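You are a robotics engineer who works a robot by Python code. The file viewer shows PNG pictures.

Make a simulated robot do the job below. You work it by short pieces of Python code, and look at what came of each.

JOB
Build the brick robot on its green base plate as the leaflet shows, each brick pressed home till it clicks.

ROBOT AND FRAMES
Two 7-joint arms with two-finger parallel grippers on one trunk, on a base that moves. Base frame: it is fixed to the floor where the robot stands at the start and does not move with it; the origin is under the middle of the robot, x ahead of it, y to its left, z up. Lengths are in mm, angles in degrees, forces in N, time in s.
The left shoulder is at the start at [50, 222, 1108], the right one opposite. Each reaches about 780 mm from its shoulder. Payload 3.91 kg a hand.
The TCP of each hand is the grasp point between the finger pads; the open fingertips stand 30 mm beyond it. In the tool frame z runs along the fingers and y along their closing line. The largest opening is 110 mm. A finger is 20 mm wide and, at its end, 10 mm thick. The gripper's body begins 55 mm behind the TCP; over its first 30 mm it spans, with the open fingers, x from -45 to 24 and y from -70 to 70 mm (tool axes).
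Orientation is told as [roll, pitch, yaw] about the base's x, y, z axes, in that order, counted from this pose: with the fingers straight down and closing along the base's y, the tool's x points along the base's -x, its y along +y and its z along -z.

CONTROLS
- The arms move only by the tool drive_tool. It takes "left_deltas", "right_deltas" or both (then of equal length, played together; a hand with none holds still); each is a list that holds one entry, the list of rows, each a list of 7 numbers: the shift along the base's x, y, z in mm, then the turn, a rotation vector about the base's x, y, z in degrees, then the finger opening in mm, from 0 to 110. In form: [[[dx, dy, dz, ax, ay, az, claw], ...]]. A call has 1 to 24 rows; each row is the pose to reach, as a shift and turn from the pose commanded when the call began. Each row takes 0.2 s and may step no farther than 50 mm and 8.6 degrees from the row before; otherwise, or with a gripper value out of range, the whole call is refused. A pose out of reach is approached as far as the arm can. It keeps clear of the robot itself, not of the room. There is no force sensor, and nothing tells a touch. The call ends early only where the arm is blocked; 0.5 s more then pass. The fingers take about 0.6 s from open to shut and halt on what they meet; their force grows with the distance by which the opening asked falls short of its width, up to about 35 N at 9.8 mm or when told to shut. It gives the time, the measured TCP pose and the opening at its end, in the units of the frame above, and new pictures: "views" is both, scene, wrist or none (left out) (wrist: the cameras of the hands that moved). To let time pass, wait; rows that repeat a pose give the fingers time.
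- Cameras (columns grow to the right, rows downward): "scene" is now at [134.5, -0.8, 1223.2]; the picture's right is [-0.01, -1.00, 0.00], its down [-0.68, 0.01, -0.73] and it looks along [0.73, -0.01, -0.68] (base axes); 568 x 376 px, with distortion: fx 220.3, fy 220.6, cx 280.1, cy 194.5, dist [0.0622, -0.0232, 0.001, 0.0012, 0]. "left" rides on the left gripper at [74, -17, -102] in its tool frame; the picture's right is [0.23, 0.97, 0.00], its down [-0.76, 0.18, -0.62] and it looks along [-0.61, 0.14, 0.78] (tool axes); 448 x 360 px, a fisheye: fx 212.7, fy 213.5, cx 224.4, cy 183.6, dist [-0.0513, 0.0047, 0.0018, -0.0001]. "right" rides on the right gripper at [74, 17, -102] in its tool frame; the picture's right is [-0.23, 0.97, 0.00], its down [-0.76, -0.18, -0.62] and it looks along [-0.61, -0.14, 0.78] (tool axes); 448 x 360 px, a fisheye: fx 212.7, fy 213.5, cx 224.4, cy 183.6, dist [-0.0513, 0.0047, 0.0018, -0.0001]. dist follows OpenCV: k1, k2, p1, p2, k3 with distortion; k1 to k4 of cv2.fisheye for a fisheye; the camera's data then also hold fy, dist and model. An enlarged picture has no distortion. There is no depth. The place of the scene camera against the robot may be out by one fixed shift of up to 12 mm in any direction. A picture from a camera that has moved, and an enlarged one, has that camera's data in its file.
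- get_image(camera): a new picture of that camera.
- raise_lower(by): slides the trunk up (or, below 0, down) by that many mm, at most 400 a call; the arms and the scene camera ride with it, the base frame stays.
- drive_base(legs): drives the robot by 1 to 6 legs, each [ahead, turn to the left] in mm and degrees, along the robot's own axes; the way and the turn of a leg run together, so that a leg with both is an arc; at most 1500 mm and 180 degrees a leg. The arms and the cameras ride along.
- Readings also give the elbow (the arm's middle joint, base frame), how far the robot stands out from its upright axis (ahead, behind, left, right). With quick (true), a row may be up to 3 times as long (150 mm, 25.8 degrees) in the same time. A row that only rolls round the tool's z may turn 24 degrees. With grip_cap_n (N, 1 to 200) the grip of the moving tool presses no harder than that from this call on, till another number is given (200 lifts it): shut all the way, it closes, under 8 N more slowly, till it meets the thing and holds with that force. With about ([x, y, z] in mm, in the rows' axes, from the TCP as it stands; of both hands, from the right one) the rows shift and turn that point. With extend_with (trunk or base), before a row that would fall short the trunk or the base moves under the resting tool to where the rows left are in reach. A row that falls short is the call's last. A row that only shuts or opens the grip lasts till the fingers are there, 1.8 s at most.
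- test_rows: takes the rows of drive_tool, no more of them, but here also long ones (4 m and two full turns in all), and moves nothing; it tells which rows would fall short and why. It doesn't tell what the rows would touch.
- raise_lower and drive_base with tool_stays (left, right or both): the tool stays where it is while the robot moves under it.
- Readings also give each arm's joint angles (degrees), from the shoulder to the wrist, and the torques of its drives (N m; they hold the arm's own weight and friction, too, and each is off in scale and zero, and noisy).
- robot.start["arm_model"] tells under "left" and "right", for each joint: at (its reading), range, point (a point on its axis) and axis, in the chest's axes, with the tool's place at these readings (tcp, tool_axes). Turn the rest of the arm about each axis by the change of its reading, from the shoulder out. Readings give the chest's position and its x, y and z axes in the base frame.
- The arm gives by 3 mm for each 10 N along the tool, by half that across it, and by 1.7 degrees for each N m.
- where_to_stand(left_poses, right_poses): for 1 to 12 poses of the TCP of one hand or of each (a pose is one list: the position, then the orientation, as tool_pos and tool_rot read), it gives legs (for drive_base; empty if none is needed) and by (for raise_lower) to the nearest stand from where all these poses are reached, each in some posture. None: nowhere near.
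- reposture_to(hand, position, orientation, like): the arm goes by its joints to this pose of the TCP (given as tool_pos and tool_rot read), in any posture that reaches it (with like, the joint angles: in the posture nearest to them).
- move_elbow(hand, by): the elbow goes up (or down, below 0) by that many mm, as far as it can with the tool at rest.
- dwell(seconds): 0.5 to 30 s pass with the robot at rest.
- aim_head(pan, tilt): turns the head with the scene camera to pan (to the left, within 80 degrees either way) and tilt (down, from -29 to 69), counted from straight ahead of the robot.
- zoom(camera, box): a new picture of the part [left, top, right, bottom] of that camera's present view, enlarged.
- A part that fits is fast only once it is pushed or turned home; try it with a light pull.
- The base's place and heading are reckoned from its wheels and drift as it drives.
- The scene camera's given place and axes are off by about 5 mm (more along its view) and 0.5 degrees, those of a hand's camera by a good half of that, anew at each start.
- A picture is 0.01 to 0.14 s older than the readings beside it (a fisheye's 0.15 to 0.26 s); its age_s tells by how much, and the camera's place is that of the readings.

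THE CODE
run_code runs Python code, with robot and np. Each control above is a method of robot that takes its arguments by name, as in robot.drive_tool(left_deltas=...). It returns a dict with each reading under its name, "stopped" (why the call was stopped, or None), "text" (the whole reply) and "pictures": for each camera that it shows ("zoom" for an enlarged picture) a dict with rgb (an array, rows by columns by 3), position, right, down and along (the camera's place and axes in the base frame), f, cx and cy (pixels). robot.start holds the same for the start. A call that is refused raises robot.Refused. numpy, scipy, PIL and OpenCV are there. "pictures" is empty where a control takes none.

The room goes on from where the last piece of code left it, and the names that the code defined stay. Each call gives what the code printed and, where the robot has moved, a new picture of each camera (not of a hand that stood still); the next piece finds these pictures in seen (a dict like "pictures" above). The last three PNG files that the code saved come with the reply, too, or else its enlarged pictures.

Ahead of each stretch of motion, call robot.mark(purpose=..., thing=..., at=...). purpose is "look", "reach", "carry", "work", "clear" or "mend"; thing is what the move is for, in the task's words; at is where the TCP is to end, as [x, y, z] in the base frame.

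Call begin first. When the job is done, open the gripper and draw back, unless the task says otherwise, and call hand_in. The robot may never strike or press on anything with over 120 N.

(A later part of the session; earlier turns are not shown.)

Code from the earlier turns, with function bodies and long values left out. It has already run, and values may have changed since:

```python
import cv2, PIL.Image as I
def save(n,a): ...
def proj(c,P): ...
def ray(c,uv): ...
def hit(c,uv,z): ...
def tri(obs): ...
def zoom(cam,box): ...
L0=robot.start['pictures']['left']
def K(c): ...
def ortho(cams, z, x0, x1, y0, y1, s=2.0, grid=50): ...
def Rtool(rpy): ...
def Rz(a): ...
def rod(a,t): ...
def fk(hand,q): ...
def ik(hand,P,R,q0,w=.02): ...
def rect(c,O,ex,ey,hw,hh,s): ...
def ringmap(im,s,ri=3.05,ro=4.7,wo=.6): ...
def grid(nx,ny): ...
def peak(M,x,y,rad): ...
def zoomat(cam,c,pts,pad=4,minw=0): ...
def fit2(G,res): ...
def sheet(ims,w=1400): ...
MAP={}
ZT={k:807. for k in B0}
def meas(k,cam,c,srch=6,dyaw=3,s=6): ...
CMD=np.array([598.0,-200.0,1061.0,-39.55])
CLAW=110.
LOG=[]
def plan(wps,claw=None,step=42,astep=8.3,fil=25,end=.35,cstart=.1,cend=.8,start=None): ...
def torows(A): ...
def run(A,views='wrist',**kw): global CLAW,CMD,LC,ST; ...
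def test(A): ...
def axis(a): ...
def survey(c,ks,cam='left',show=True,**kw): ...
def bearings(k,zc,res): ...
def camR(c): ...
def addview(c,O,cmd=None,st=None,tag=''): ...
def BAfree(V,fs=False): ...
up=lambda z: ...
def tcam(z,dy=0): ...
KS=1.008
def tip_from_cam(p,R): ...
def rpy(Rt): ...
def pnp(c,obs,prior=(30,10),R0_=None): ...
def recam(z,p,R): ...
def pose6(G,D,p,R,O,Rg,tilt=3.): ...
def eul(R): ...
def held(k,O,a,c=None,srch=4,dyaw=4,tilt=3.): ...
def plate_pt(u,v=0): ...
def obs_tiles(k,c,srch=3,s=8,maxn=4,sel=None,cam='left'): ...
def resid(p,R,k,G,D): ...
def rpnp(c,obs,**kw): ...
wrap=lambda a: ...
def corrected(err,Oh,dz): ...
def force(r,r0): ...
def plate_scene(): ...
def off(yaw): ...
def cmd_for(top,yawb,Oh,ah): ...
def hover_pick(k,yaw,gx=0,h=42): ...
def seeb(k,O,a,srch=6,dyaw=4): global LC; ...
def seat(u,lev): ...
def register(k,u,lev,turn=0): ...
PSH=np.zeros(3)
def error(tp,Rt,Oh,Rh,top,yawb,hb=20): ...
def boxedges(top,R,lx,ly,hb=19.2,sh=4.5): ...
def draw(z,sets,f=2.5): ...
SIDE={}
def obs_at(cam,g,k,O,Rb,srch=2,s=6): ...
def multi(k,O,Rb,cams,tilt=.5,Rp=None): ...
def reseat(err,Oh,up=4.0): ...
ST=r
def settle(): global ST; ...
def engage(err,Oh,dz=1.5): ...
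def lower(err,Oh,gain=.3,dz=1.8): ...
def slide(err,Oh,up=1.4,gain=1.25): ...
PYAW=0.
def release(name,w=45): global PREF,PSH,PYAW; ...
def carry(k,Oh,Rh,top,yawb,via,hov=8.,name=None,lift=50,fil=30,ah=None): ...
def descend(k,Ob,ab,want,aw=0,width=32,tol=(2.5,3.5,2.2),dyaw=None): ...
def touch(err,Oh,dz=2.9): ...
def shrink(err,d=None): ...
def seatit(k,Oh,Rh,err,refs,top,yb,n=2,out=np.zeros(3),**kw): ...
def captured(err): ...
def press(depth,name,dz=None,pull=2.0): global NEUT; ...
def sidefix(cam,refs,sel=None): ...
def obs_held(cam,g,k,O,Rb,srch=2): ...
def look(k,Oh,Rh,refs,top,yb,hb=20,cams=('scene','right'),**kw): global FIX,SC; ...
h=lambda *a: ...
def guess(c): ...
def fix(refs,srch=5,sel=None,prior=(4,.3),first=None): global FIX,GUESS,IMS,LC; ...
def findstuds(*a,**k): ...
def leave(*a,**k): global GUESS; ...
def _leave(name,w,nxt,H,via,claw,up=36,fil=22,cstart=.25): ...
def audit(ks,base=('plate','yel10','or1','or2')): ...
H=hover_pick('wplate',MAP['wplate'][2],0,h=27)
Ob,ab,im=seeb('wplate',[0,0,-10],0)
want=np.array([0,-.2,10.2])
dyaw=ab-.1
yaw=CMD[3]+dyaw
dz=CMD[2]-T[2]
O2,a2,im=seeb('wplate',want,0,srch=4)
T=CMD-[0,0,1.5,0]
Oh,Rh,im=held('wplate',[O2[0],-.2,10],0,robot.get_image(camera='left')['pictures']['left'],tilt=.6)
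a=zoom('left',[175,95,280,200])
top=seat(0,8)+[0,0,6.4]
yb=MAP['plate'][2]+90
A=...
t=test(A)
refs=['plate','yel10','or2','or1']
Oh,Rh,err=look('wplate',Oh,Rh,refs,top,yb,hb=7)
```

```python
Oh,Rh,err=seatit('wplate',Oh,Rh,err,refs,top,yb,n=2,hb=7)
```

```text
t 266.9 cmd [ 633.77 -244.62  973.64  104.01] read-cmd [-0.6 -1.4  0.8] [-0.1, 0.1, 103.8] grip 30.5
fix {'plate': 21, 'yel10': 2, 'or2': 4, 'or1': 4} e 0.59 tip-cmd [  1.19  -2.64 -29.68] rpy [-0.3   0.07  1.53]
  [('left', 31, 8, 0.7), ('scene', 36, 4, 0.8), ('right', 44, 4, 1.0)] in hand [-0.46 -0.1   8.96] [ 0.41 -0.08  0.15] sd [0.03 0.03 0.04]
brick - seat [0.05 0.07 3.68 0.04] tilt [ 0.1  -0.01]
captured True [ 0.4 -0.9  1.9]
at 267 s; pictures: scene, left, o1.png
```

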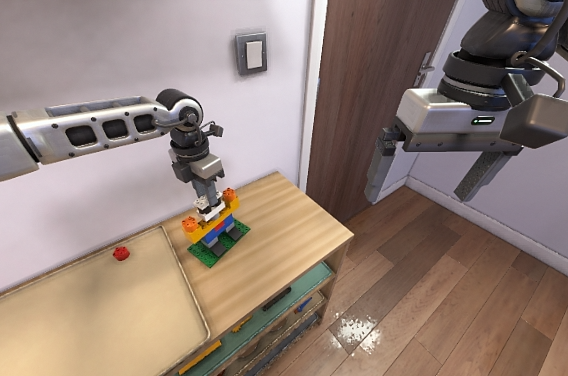

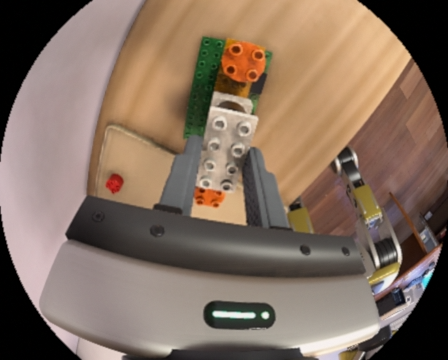

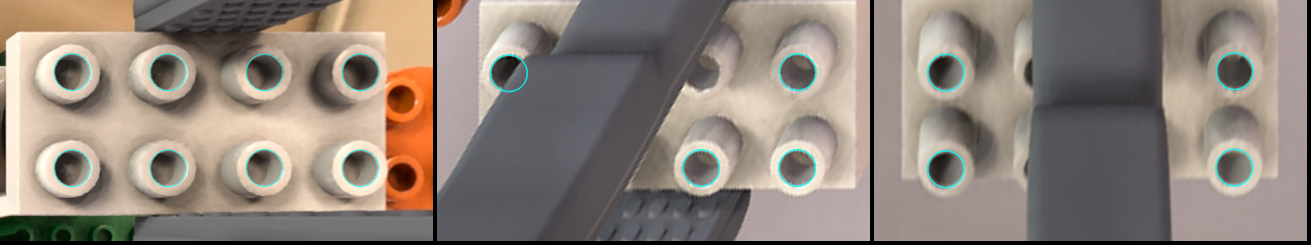

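```python
r=press(14,'the white 2x4 plate')
Oh,Rh,err=look('wplate',Oh,Rh,refs,top,yb,hb=7)
zs=zoom('scene',[170,175,260,275]);save('o1.png',up(zs))
```

```text
t 268.4 cmd [ 633.77 -244.62  956.27  104.01] read-cmd [-0.7 -0.9 14.3] [-0.2, 0.3, 103.7] grip 30.5
force [-2.1  9.7 32. ]
t 269.3 cmd [ 633.77 -244.62  972.27  104.01] read-cmd [-2.   0.4  0. ] [-0.1, 0.0, 103.8] grip 30.5
force [ 0.2  0.9 -3.5]
fix {'plate': 21, 'yel10': 2, 'or2': 4, 'or1': 4} e 0.79 tip-cmd [  1.24  -2.77 -32.09] rpy [-0.4   0.24  1.57]
  [('left', 31, 8, 0.8), ('scene', 36, 4, 1.0), ('right', 42, 4, 1.1)] in hand [-0.5  -0.12  9.06] [ 0.5  -0.34  0.12] sd [0.03 0.03 0.04]
brick - seat [ 0.1  -0.08  0.02  0.07] tilt [ 0.1 -0.1]
at 270 s; pictures: scene, o1.png
```

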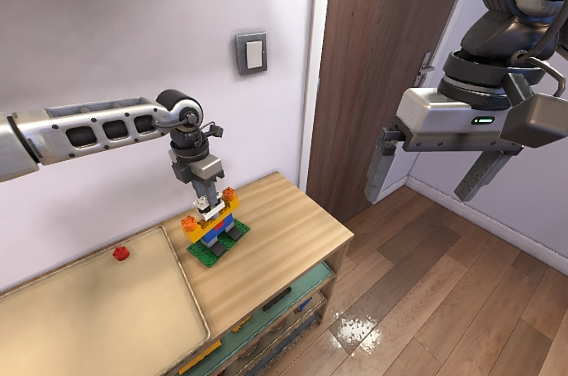

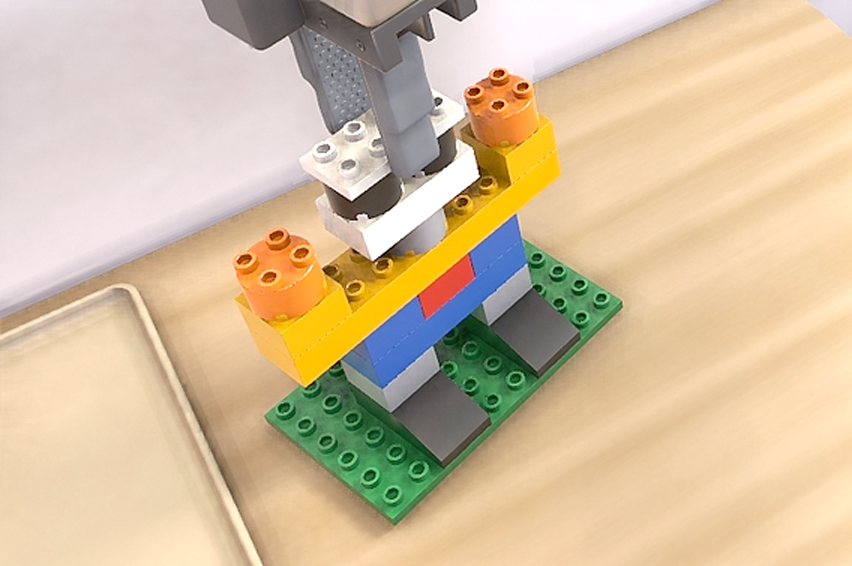

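```python
register('wplate',0,8,90);ZT['wplate']+=6.4
H=hover_pick('redR',10,-1,h=29);print(H)
leave('white 2x4 plate',44,'red round brick',H,[np.array([680,-130,1000,56]),H+[-14,-14,50,6]],44,up=32,fil=22)
Ob,ab,im=seeb('redR',[1,0,-12],MAP['redR'][2]-10)
Oh,Rh,im=descend('redR',Ob,ab,[.5,-.2,14.2],dyaw=0);save('o1.png',im)
```

```text
[754.07855768 -20.09902945 848.44749016  10.        ]
PSH [1.2 2.3 0. ] 1.6
t 270.4 cmd [ 633.77 -244.62  970.47  104.01] read-cmd [-0.9  0.   1.7] [-0.2, 0.1, 103.7] grip 44.0
14 rows
every row is in reach
t 273.7 cmd [754.08 -20.1  848.45  10.  ] read-cmd [-0.3  1.4 -0.6] [0.0, 0.2, 9.9] grip 44.0
held redR 4 [ -0.42  -0.95 -11.69] [-0.21 -0.43 46.11] e 0.38 sd [0.16 0.04 0.3  0.27 0.33 0.11]
t 275.1 cmd [753.29 -21.   822.35  10.  ] read-cmd [-1.2  0.  -0.7] [-0.1, 0.2, 10.0] grip 44.0
held redR 4 [ 0.54  0.72 14.88] [-0.26 -0.53 46.08] e 0.44 sd [0.14 0.03 0.21 0.22 0.25 0.1 ]
t 276.2 cmd [753.29 -21.   822.35  10.  ] read-cmd [-1.2 -0.1 -0.9] [0.0, 0.2, 10.0] grip 31.0
held redR 4 [ 0.85 -0.03 14.58] [-0.61 -0.83 46.02] e 0.74 sd [0.15 0.03 0.23 0.22 0.27 0.1 ]
at 277 s; pictures: scene, left, o1.png
```

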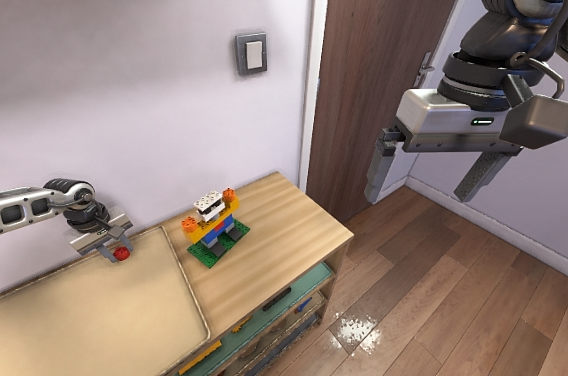

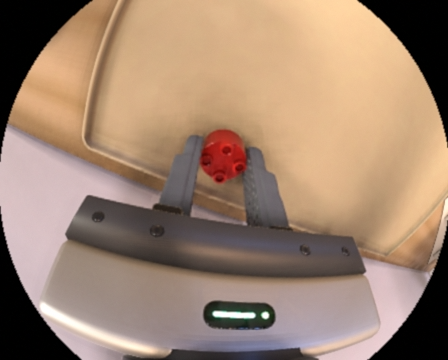

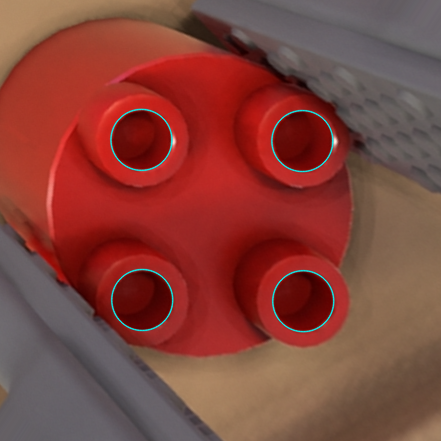

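```python
top=seat(0,9)+[0,0,6.4];yb=MAP['plate'][2]
A=carry('redR',Oh,Rh,top,yb,lambda T:[np.array([690,-135,1018,-14]),T+[4,8,26,1]],name='red round brick onto the white plate',lift=70,fil=26);A[:2,3]=CMD[3];print(A.round(0))
t=test(A);assert 'every row' in t['text']
run(A);rfree=settle();refs=['plate','yel10','wplate','or2','or1']
Oh,Rh,err=look('redR',Oh,Rh,refs,top,yb)
```

```text
13 rows
[[ 753.  -21.  842.   10.   20.]
 [ 752.  -22.  881.   10.   20.]
 [ 743.  -40.  913.    5.   20.]
 [ 729.  -65.  940.   -0.   20.]
 [ 715.  -89.  968.   -5.   20.]
 [ 702. -114.  995.  -10.   20.]
 [ 687. -142. 1016.  -15.   20.]
 [ 669. -177. 1018.  -21.   20.]
 [ 652. -212. 1018.  -27.   20.]
 [ 639. -238. 1013.  -31.   20.]
 [ 635. -246. 1001.  -32.   20.]
 [ 635. -246.  994.  -32.   20.]
 [ 635. -246.  991.  -32.   20.]]
every row is in reach
t 279.8 cmd [ 635.1  -246.26  991.35  -31.96] read-cmd [-2.1 -0.4 -0. ] [0.1, 0.1, -32.2] grip 31.0
fix {'plate': 13, 'yel10': 1, 'wplate': 2, 'or2': 3, 'or1': 4} e 1.1 tip-cmd [ -0.18  -2.06 -30.4 ] rpy [-0.24  0.09  1.86]
  [('left', 23, 4, 0.7), ('scene', 39, 4, 1.2), ('right', 46, 2, 1.4)] in hand [ 0.46 -0.15 15.21] [-0.42 -0.14 45.81] sd [0.08 0.03 0.09]
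brick - seat [ 0.18 -1.09  7.86  0.12] tilt [-0.52  0.07]
at 280 s; pictures: scene, left, o1.png
```

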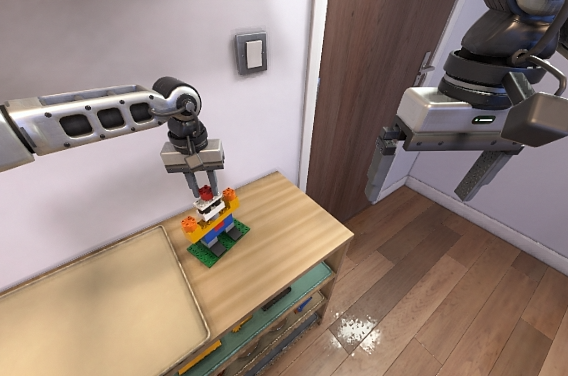

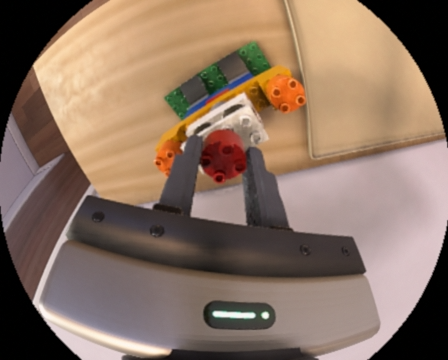

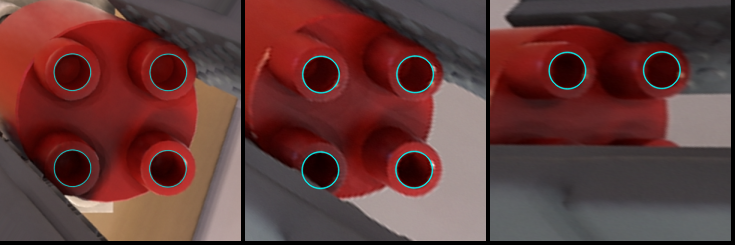

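```python
Oh,Rh,err=seatit('redR',Oh,Rh,err,refs,top,yb,n=2)
assert captured(err)
r=press(9.0,'the red round brick')
Oh,Rh,err=look('redR',Oh,Rh,refs,top,yb)
zs=zoom('scene',[165,170,265,275]);save('o1.png',up(zs))
```

```text
t 281.1 cmd [ 634.98 -245.58  986.33  -32.05] read-cmd [-0.5  0.2  0.4] [0.2, 0.2, -32.1] grip 31.0
fix {'plate': 15, 'yel10': 1, 'wplate': 1, 'or2': 3, 'or1': 3} e 1.07 tip-cmd [  0.05  -2.07 -29.91] rpy [-0.23  0.08  1.71]
  [('left', 23, 4, 1.0), ('scene', 37, 4, 0.9), ('right', 43, 2, 0.6)] in hand [ 0.36 -0.18 15.38] [-0.35 -0.04 45.81] sd [0.08 0.03 0.09]
brick - seat [ 0.22 -0.39  3.45 -0.16] tilt [-0.44  0.19]
captured True [ 0.8 -0.6  0.7]
t 282.3 cmd [ 634.98 -245.58  974.05  -32.05] read-cmd [-0.3  0.1  9.5] [0.1, 0.0, -32.0] grip 31.0
force [-2.6  5.7 23. ]
t 283.2 cmd [ 634.98 -245.58  985.05  -32.05] read-cmd [-0.4 -0.5 -1.9] [0.1, 0.2, -32.0] grip 31.0
force [ 1.2 -1.3 -3.5]
fix {'plate': 15, 'yel10': 1, 'wplate': 3, 'or2': 3, 'or1': 4} e 1.09 tip-cmd [ -0.05  -2.04 -32.19] rpy [-0.28  0.02  1.64]
  [('left', 26, 4, 1.0), ('scene', 38, 4, 1.1), ('right', 44, 2, 0.6)] in hand [ 0.38 -0.18 15.39] [-0.15  0.05 45.81] sd [0.08 0.03 0.09]
brick - seat [ 0.07 -0.32 -0.08 -0.22] tilt [-0.32  0.26]
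at 284 s; pictures: scene, left, o1.png
```

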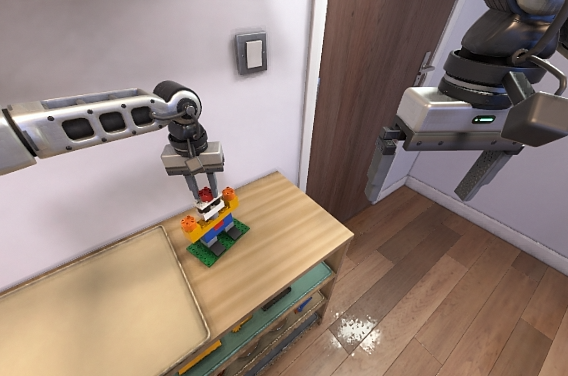

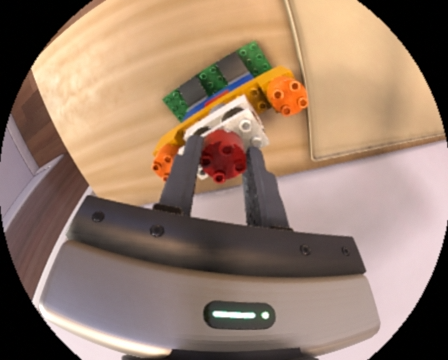

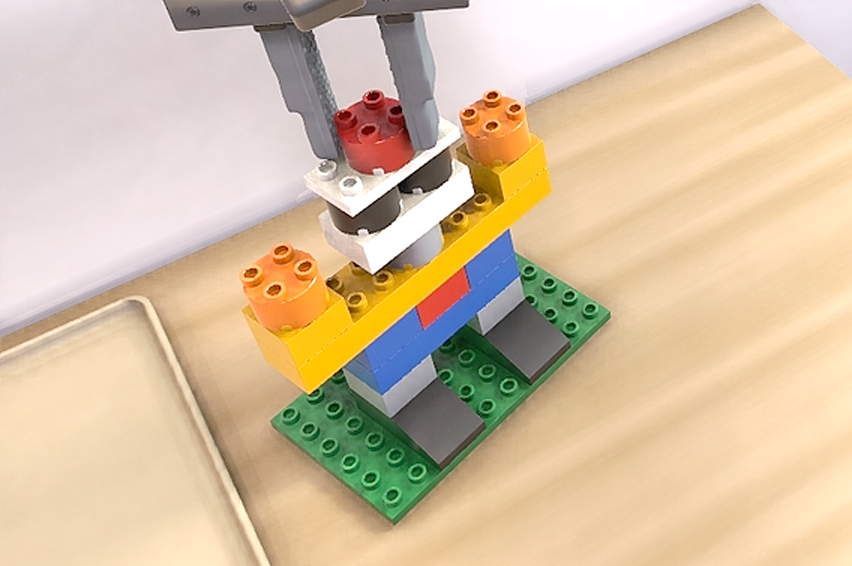

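```python
register('redR',0,9);ZT['redR']+=6.4
run(release('red round brick',50),views='none')
T=np.array([560,-70,1085,-20.]);robot.mark(purpose='clear',thing='finished brick robot',at=T[:3].tolist())
A=plan([CMD+[0,0,55,0],T],claw=110,fil=28,cstart=.15,cend=.8);t=test(A);assert 'every row' in t['text']
run(A);settle()
audit(['redR','wplate','or1','or2','yel10'])
print(SIDE['scene'][0],SIDE['right'][0],PSH,PYAW)
zs=zoom('scene',[165,172,265,272]);Rr=robot.get_image(camera='right')['pictures']['right'];zr_=zoomat('right',Rr,np.array([[635,-248,970.],[600,-180,785],[670,-320,785],[613,-171,925],[657,-325,925]]),pad=8)
save('o1.png',sheet([up(zs),cv2.rotate(up(zr_),cv2.ROTATE_180)],1600))
```

```text
PSH [0.5 3.4 0. ] 1.67
t 284.6 cmd [ 634.98 -245.58  983.25  -32.05] read-cmd [ 0.7  0.4 -0.7] [0.0, 0.1, -32.1] grip 50.1
every row is in reach
t 286.7 cmd [ 560.  -70. 1085.  -20.] read-cmd [-0.6  1.8  1. ] [0.0, 0.1, -20.1] grip 110.1
multi [('scene', [0.4, 0.6, 0.6, 0.6]), ('right', [0.9, 0.5, 0.5, 0.6])]
redR [ 0.15 -0.3  -0.13] [ 0.09  0.09 -0.06]
multi [('scene', [0.2, 1.5, 0.5]), ('right', [1.1, 1.1, 1.0, 0.4])]
wplate [ 0.04 -0.25  0.02] [-0.12 -0.06 -0.07]
multi [('scene', [0.0, 0.3, 0.3, 0.3]), ('right', [0.0, 0.2, 0.4, 0.3])]
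or1 [-0.15  0.01 -0.03] [-0.35 -0.08  0.13]
multi [('scene', [0.6, 0.5, 0.6, 0.6]), ('right', [0.5, 0.6, 0.5, 0.7])]
or2 [0.02 0.04 0.06] [-0.25 -0.07 -0.05]
multi [('scene', [2.0, 4.2, 0.8, 2.9, 1.2]), ('right', [1.0, 3.7, 2.6, 1.8, 0.8, 1.6])]
yel10 [ 0.06 -0.12 -0.19] [-0.06 -0.42  0.4 ]
[ 218.68908305 -143.56962999 1326.73682221] [ 229.72121763 -363.10276696 1247.0958214 ] [0.52832501 3.35292664 0.        ] 1.674085881248061
at 287 s; pictures: scene, left, o1.png
```

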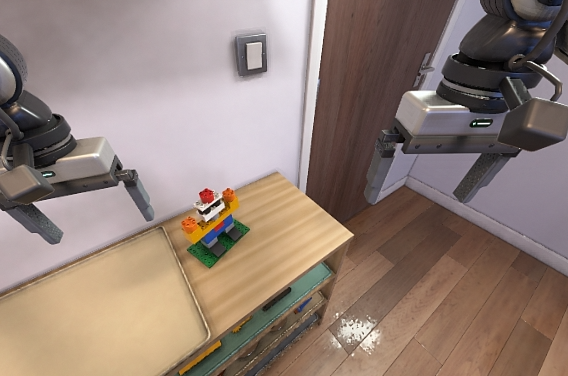

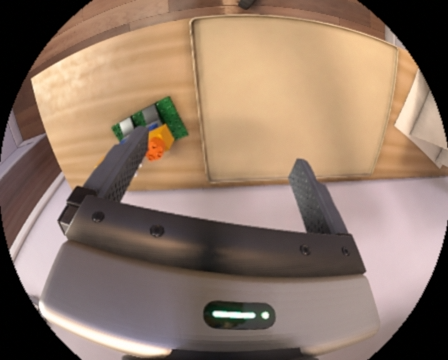

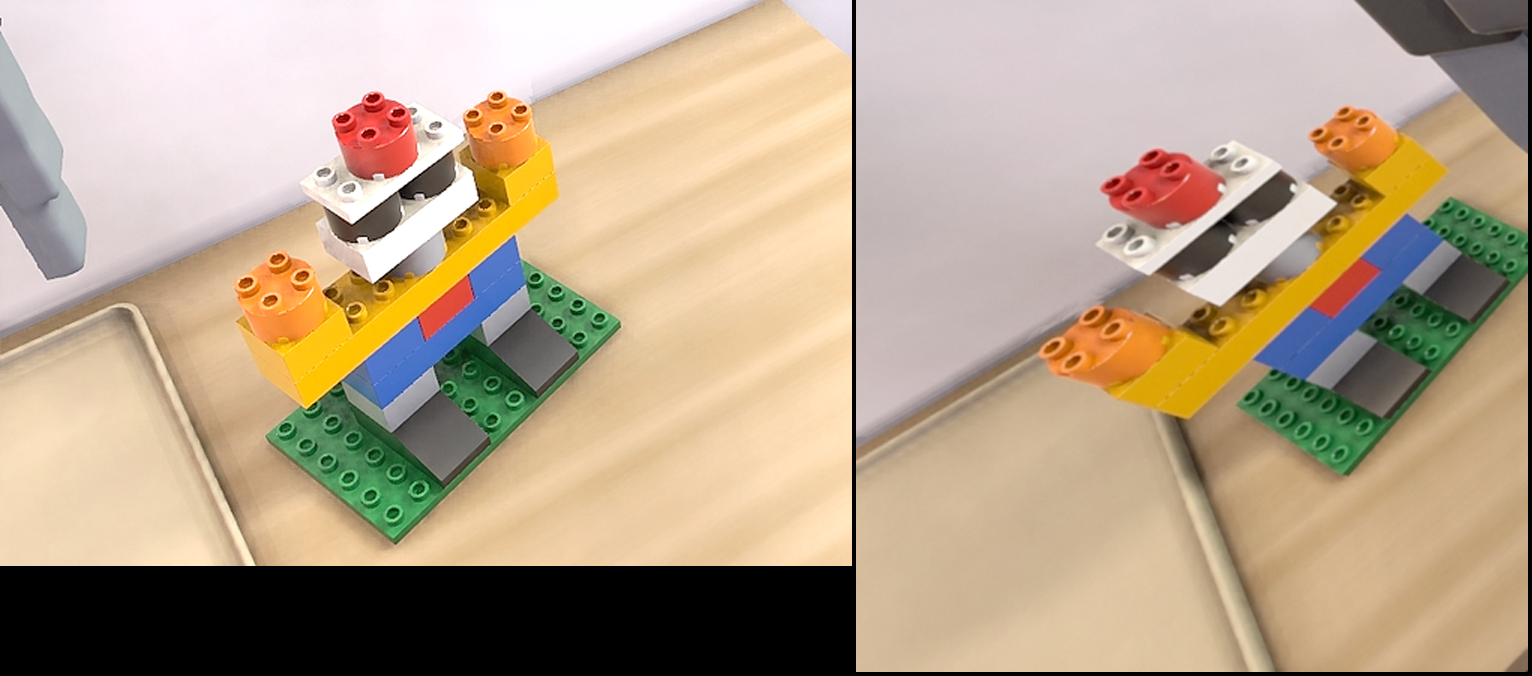

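```python
c=robot.get_image(camera='left')['pictures']['left'];z=zoom('left',[360,30,448,170])
save('o1.png',sheet([ortho([c,z],779.5,420,860,280,560,1.6,50),ortho([L0],779.5,420,860,280,560,1.6,50)]))
```

```text
at 287 s; pictures: o1.png
```

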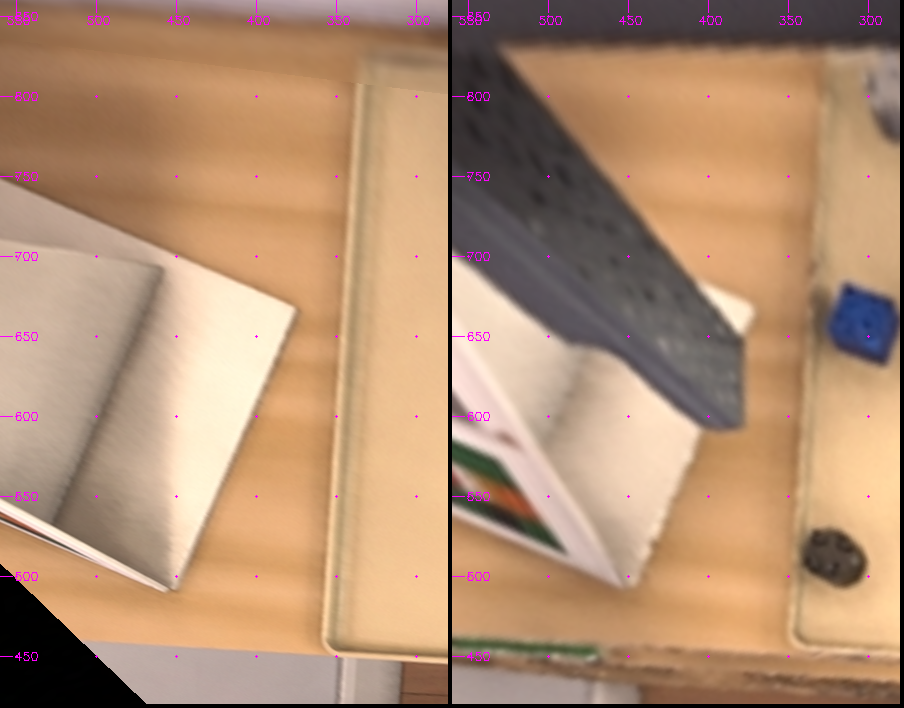

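Request:
hand_in()

```text
Handed in.
```

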